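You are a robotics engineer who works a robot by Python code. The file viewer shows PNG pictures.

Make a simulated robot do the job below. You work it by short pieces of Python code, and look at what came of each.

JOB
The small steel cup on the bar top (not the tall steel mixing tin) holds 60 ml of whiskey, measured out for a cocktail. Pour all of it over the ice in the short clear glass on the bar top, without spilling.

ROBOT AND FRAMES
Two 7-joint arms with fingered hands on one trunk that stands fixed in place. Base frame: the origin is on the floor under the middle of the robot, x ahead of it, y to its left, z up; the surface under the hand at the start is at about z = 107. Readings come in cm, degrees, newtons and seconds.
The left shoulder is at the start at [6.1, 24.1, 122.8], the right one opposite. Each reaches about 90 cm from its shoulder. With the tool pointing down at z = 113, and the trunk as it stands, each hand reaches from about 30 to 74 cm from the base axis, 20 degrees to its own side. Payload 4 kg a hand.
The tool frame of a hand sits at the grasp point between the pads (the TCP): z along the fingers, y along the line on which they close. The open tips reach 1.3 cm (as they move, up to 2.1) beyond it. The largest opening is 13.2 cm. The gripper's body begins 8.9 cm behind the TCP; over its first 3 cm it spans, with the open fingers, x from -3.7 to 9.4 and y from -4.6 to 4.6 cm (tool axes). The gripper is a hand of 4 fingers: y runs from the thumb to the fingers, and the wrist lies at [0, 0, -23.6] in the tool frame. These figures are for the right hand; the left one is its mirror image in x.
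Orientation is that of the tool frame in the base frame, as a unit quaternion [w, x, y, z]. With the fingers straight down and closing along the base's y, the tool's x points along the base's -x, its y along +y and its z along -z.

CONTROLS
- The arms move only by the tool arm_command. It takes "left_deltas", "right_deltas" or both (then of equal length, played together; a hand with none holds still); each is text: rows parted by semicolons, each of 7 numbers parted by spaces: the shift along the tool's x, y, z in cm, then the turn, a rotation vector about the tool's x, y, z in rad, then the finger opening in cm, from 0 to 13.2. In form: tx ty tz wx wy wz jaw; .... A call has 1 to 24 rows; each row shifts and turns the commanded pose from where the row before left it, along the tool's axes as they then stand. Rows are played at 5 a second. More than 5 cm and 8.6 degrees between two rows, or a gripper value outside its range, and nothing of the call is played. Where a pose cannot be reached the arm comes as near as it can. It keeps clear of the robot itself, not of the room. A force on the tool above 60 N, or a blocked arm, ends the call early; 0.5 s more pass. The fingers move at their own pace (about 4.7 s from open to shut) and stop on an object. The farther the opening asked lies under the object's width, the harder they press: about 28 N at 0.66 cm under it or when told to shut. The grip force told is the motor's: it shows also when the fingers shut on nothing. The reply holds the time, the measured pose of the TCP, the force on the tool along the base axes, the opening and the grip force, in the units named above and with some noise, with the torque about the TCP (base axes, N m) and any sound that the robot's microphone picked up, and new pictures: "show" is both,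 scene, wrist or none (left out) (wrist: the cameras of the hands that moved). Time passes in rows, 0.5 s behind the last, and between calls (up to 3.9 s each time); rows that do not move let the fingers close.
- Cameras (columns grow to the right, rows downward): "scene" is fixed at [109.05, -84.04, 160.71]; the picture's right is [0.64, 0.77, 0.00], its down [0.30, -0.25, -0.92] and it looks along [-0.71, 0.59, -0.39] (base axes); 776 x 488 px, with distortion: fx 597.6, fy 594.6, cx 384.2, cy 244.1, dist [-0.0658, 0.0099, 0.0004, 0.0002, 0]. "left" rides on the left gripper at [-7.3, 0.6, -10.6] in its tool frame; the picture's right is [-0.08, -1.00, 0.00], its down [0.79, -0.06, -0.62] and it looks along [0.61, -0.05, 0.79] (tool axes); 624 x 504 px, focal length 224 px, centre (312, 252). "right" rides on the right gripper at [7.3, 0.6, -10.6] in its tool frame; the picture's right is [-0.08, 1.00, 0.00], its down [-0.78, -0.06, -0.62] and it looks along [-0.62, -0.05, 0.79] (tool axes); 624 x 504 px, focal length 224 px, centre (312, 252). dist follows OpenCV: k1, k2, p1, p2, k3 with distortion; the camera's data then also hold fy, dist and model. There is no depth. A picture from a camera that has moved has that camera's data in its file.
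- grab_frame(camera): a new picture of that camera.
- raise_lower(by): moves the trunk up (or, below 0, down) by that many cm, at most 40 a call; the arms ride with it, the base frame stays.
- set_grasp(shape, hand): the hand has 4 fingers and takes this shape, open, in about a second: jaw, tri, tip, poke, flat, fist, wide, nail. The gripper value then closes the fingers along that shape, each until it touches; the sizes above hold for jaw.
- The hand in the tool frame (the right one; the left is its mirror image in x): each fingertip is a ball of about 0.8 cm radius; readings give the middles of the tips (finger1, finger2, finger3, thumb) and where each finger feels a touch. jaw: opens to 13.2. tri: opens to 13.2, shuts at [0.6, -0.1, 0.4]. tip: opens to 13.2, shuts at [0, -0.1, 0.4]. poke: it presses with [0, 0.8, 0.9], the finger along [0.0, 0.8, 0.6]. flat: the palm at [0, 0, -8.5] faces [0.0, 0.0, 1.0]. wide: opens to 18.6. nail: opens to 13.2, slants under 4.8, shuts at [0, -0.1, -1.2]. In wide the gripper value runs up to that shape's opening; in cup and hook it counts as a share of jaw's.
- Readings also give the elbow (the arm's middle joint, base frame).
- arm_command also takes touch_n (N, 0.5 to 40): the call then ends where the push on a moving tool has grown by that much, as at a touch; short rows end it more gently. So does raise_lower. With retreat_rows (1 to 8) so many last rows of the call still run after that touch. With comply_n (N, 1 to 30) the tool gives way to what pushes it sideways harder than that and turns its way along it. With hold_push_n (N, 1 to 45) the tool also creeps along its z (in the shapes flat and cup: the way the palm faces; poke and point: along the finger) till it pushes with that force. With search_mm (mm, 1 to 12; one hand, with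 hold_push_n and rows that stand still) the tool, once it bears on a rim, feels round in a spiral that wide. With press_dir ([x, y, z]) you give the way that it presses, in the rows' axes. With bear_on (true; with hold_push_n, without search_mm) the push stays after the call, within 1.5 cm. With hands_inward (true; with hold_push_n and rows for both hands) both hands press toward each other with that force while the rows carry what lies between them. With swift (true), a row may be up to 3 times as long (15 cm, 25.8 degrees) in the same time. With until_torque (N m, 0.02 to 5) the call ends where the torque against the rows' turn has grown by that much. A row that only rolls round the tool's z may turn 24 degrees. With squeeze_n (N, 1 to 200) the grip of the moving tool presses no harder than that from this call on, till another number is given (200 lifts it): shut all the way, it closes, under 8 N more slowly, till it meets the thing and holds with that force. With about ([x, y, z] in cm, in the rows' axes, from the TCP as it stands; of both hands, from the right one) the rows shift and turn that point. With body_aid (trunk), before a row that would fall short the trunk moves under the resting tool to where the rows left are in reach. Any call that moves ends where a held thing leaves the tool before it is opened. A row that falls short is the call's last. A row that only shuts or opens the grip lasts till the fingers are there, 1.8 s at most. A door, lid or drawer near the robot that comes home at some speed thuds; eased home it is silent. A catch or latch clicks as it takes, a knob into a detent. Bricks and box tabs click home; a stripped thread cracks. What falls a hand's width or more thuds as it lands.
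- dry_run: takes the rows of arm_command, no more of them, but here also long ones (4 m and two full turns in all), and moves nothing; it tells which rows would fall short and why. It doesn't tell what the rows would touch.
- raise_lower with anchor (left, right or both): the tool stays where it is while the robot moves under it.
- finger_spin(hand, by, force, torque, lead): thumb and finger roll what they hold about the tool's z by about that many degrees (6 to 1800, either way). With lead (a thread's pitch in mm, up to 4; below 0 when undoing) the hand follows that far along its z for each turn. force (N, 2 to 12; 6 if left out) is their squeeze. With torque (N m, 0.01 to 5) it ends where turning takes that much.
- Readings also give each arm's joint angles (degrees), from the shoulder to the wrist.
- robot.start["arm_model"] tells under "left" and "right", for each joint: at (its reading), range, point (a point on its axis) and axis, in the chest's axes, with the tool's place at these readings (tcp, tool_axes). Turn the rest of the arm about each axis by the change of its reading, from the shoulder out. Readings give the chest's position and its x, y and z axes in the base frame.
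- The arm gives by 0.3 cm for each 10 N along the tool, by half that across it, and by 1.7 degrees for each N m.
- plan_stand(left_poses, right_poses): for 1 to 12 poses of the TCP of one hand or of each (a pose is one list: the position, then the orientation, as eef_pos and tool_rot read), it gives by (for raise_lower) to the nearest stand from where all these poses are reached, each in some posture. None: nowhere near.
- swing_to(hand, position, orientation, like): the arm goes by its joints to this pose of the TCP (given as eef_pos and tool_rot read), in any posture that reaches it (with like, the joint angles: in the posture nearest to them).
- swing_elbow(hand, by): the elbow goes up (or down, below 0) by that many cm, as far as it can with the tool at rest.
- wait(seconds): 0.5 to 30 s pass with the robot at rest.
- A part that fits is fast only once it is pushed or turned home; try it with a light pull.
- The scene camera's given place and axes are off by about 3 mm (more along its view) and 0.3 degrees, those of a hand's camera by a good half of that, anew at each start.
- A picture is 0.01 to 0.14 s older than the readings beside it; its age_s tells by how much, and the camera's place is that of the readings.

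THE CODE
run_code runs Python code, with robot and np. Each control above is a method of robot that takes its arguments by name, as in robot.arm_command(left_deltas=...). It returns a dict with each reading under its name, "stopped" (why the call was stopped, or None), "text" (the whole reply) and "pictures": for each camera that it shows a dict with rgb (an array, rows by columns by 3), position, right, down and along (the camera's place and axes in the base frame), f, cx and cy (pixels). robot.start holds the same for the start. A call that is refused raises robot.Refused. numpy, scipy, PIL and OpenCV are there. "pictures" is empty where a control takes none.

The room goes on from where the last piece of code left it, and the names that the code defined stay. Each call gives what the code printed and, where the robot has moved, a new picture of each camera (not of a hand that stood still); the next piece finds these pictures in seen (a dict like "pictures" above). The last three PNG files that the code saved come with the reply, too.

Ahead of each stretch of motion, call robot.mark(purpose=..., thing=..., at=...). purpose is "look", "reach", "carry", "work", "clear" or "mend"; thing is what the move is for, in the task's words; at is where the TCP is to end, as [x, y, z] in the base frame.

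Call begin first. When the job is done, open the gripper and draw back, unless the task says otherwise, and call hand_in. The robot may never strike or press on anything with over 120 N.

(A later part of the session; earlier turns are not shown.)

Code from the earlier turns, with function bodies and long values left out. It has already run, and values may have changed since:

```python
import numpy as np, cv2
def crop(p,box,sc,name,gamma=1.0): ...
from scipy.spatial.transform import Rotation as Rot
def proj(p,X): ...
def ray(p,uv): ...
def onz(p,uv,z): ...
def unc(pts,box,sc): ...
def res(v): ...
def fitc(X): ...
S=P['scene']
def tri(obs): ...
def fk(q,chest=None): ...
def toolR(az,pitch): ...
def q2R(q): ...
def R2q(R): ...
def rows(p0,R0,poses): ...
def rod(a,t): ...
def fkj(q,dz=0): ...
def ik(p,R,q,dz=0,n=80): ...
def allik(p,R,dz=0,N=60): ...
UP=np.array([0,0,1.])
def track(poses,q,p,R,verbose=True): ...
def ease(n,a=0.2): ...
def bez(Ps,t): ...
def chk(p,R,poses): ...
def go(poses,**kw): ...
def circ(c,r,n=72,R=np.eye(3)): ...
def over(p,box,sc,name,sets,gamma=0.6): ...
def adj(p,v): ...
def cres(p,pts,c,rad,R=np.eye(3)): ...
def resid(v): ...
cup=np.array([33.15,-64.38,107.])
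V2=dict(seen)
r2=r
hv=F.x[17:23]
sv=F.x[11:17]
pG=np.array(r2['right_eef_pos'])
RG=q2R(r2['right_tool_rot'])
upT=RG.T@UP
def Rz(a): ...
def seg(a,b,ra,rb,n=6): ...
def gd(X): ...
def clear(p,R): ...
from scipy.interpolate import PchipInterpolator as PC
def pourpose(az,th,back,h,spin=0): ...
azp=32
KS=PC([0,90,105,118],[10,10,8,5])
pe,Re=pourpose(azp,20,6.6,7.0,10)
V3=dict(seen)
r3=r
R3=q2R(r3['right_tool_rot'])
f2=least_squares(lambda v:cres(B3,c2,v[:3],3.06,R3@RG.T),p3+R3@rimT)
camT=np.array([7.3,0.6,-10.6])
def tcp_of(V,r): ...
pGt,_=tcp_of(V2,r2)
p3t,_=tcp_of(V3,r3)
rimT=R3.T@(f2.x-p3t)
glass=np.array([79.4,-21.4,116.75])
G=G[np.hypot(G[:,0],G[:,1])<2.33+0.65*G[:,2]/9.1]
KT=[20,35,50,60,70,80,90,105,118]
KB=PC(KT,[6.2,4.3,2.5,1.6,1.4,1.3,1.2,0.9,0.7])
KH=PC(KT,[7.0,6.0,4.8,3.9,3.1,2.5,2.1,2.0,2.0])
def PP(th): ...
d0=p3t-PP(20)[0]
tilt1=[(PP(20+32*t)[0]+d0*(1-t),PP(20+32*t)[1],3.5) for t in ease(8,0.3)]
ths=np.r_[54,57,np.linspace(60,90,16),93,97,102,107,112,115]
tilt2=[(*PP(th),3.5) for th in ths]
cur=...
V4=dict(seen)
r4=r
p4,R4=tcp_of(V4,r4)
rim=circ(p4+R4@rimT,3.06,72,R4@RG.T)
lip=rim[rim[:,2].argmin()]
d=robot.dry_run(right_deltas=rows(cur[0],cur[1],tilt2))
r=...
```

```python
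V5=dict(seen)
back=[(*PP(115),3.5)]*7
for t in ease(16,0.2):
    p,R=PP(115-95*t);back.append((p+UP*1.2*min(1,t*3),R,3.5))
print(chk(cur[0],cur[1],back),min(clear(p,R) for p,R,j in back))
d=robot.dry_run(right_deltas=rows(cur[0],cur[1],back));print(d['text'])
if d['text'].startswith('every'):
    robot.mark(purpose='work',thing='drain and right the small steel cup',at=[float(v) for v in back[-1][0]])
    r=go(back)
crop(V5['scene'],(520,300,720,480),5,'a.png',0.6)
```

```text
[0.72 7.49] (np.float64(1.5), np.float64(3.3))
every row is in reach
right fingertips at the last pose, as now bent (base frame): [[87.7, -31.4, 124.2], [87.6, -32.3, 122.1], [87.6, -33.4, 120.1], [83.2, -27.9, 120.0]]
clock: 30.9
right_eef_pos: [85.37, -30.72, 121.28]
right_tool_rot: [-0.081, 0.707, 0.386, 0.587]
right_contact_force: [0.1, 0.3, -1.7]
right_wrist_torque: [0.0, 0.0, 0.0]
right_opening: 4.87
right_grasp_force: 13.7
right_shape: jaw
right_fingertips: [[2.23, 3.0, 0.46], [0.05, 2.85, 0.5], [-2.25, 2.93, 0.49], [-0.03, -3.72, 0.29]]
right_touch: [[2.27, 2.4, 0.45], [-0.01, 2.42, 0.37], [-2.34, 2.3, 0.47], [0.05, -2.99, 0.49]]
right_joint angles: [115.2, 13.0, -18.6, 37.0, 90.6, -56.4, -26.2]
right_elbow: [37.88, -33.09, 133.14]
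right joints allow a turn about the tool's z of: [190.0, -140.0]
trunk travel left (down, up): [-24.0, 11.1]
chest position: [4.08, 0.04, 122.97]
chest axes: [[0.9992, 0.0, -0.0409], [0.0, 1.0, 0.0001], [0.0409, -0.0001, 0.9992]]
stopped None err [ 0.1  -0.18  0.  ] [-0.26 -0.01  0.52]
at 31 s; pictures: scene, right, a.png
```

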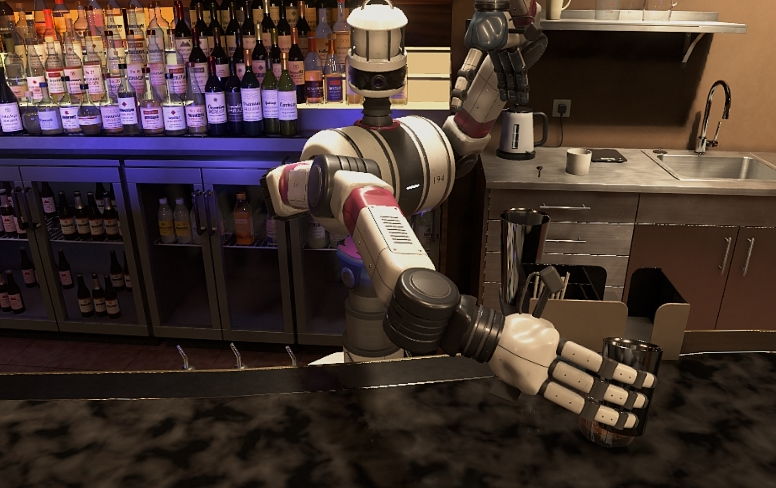

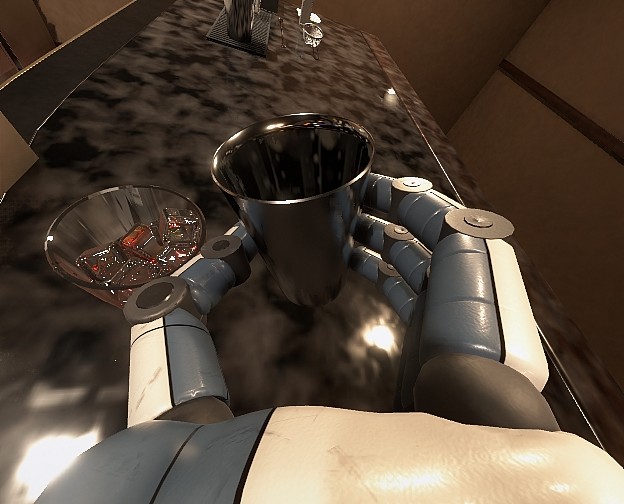

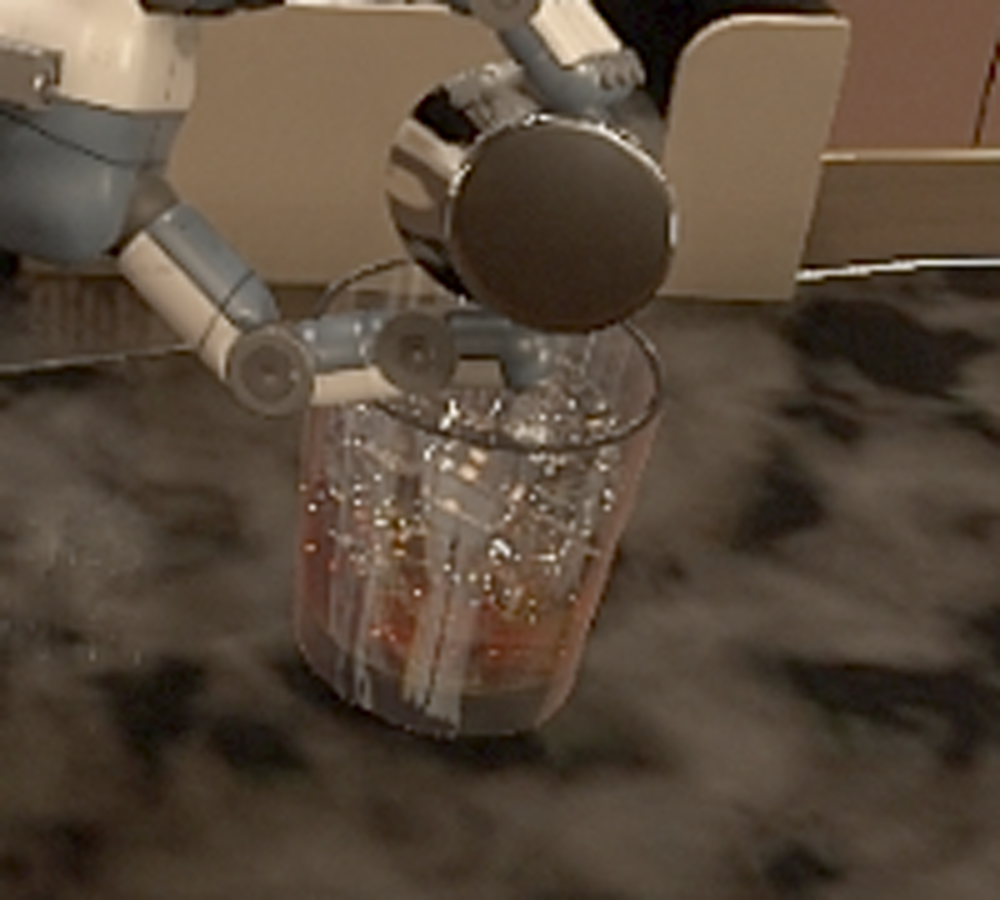

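```python
V6=dict(seen);p6,R6=tcp_of(V6,r)
pl=pGt+[0,0,0.0];w=Rot.from_matrix(R6.T@RG).as_rotvec()
ret=[]
for t in ease(24,0.22):
    p=bez([p6,p6+[-8,-9,0],pl+[22,12,9],pl+[0,0,9],pl],t)
    u=np.clip(t/0.8,0,1);u=1-(1-u)**2
    ret.append((p,R6@Rot.from_rotvec(w*u).as_matrix(),3.5))
print(chk(p6,R6,ret),min(clear(p,R) for p,R,j in ret))
d=robot.dry_run(right_deltas=rows(p6,R6,ret));print(d['text'])
if d['text'].startswith('every'):
    robot.mark(purpose='carry',thing='small steel cup',at=[float(v) for v in pl])
    cur=[p6.copy(),R6.copy()]
    r=go(ret)
```

```text
[4.44 3.65] (np.float64(3.8), np.float64(5.2))
every row is in reach
right fingertips at the last pose, as now bent (base frame): [[34.8, -66.7, 113.5], [34.2, -66.8, 111.3], [33.6, -66.9, 109.0], [32.4, -60.4, 111.3]]
clock: 36.9
right_eef_pos: [32.89, -64.15, 111.36]
right_tool_rot: [-0.076, 0.786, 0.1, 0.605]
right_contact_force: [-1.4, -0.9, 2.3]
right_wrist_torque: [0.07, 0.02, 0.01]
right_opening: 4.87
right_grasp_force: 13.9
right_shape: jaw
right_fingertips: [[2.23, 3.0, 0.46], [0.05, 2.85, 0.5], [-2.25, 2.93, 0.49], [0.02, -3.65, 0.24]]
right_touch: [[2.33, 2.39, 0.33], [-0.01, 2.33, 0.37], [-2.29, 2.24, 0.56], [0.09, -2.96, 0.41]]
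right_joint angles: [156.0, 45.5, -78.8, 101.9, 86.2, -95.7, -62.6]
right_elbow: [16.36, -50.91, 141.94]
right joints allow a turn about the tool's z of: [230.0, -110.0]
trunk travel left (down, up): [-24.0, 11.1]
chest position: [4.0, 0.01, 123.01]
chest axes: [[0.9992, -0.0001, -0.0396], [0.0, 1.0, -0.0003], [0.0396, 0.0003, 0.9992]]
stopped None err [-0.04  0.23 -0.02] [-0.21  0.04 -0.31]
at 37 s; pictures: scene, right
```

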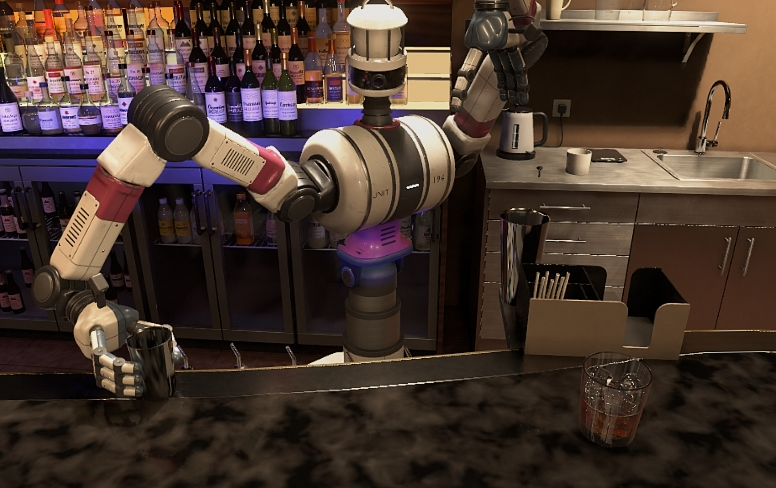

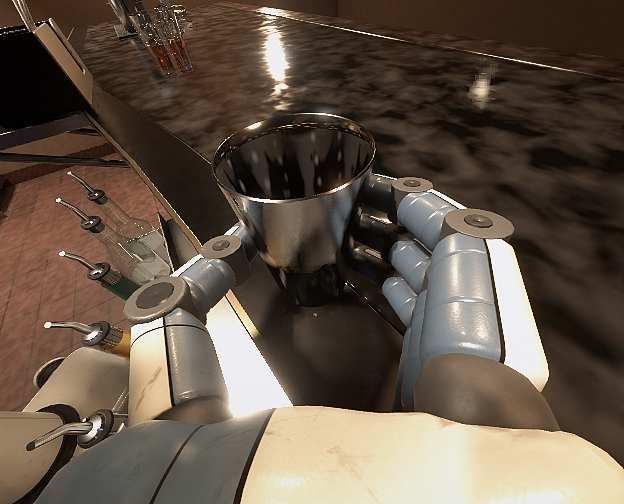

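```python
a=cur[0].copy();z=RG[:,2];end=a-8*z+[0,0,14]
out=[(a,RG,9.0)]+[(bez([a,a-8*z,a-9*z+[0,0,5],end],t),RG,9+3*t) for t in ease(12,0.3)]
print(chk(a,RG,out))
d=robot.dry_run(right_deltas=rows(a,RG,out));print(d['text'])
if d['text'].startswith('every'):
    robot.mark(purpose='clear',thing='small steel cup',at=[float(v) for v in end])
    r=go(out,show='both')
    u,v=proj(r['pictures']['right'],cup+[0,0,6])[0].astype(int)
    crop(r['pictures']['right'],(u-55,v-55,u+55,v+55),8,'a.png',0.6)
    im=np.hstack([S['rgb'][320:488,520:720],r['pictures']['scene']['rgb'][320:488,520:720]])
    crop(im,(0,0,400,168),4,'b.png',0.6)
```

```text
[2.48 0.  ]
every row is in reach
right fingertips at the last pose, as now bent (base frame): [[27.3, -68.7, 129.5], [26.7, -68.8, 127.3], [26.1, -68.9, 125.1], [24.9, -62.5, 127.4]]
clock: 41.2
right_eef_pos: [25.42, -66.05, 127.41]
right_tool_rot: [-0.079, 0.786, 0.1, 0.605]
right_contact_force: [-0.2, -1.2, -0.3]
right_wrist_torque: [-0.01, 0.01, 0.01]
right_opening: 11.93
right_grasp_force: 0.1
right_shape: jaw
right_fingertips: [[2.34, 6.77, 0.54], [0.02, 6.87, 0.52], [-2.32, 6.81, 0.61], [-0.02, -6.9, 0.37]]
right_joint angles: [163.9, 34.2, -99.8, 95.2, 82.1, -112.5, -45.4]
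right_elbow: [14.02, -45.98, 148.29]
right joints allow a turn about the tool's z of: [210.0, -120.0]
trunk travel left (down, up): [-24.0, 11.1]
chest position: [4.11, -0.02, 122.88]
chest axes: [[0.9992, 0.0, -0.0405], [0.0, 1.0, 0.0], [0.0405, 0.0, 0.9992]]
stopped None err [-0.03  0.3  -0.01] [ 0.06  0.08 -0.1 ]
at 41 s; pictures: scene, right, a.png, b.png
```

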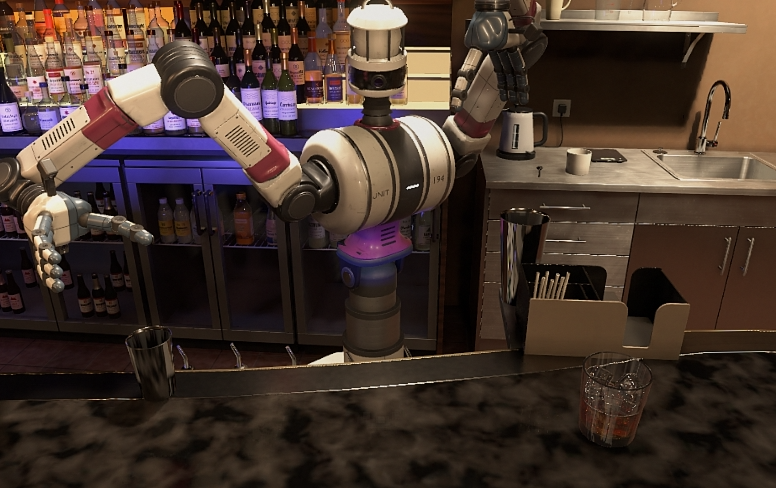

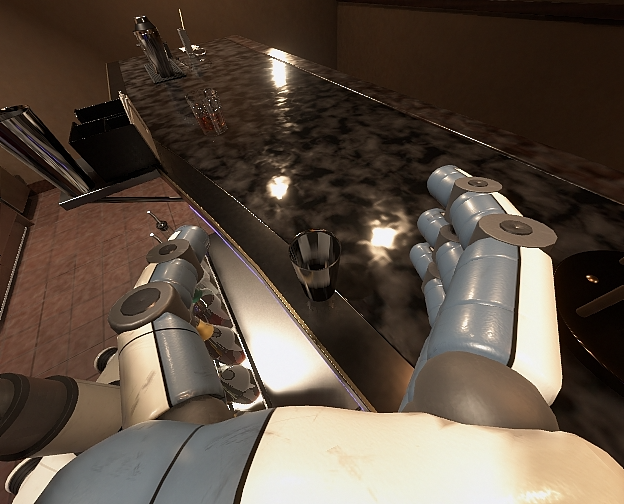

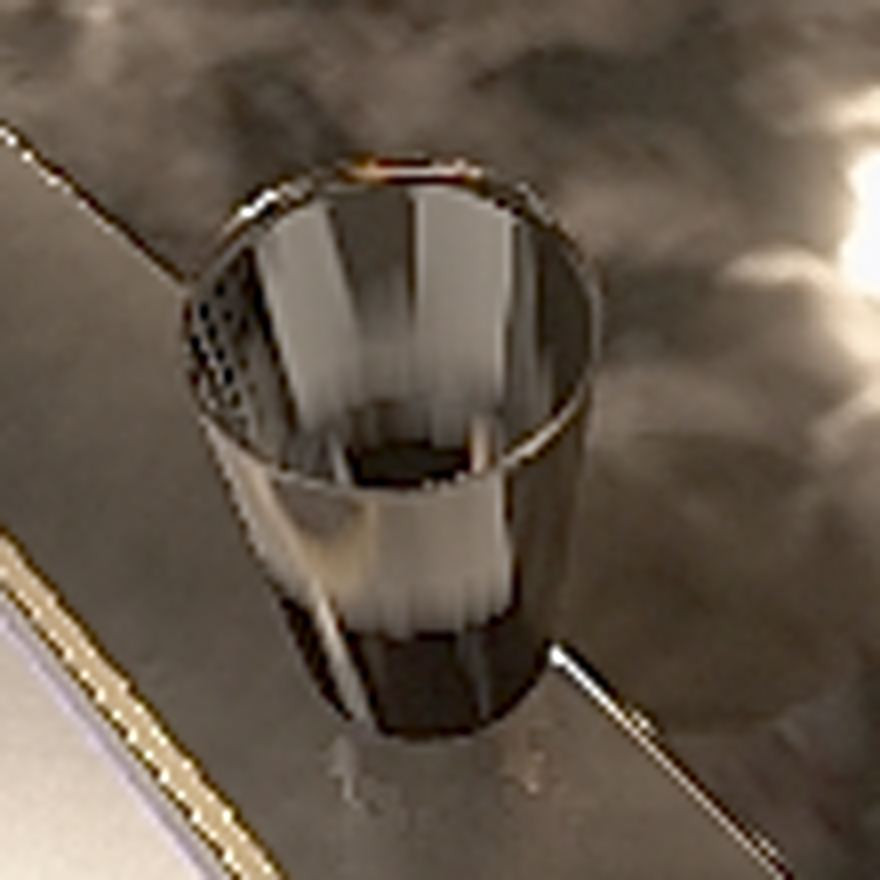

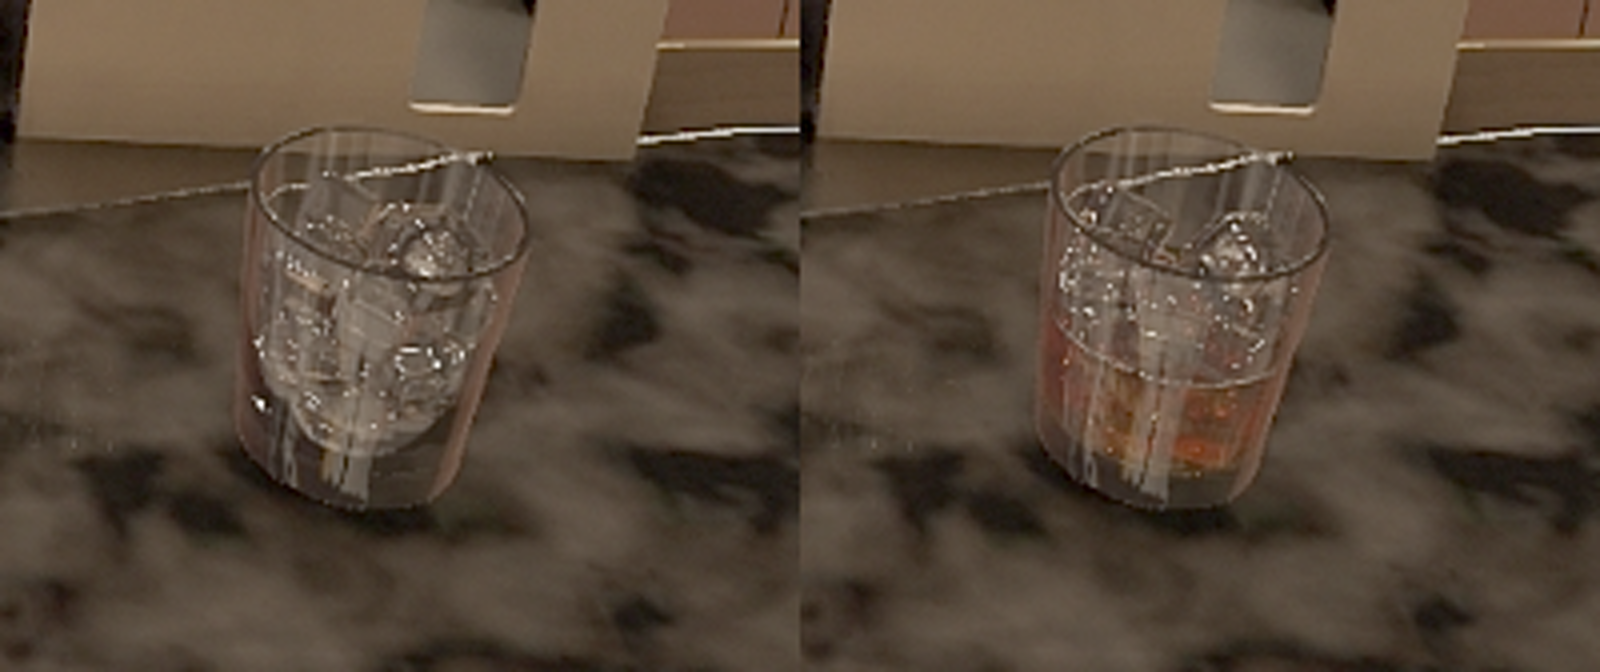

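Request:
hand_in()

```text
Handed in.
```

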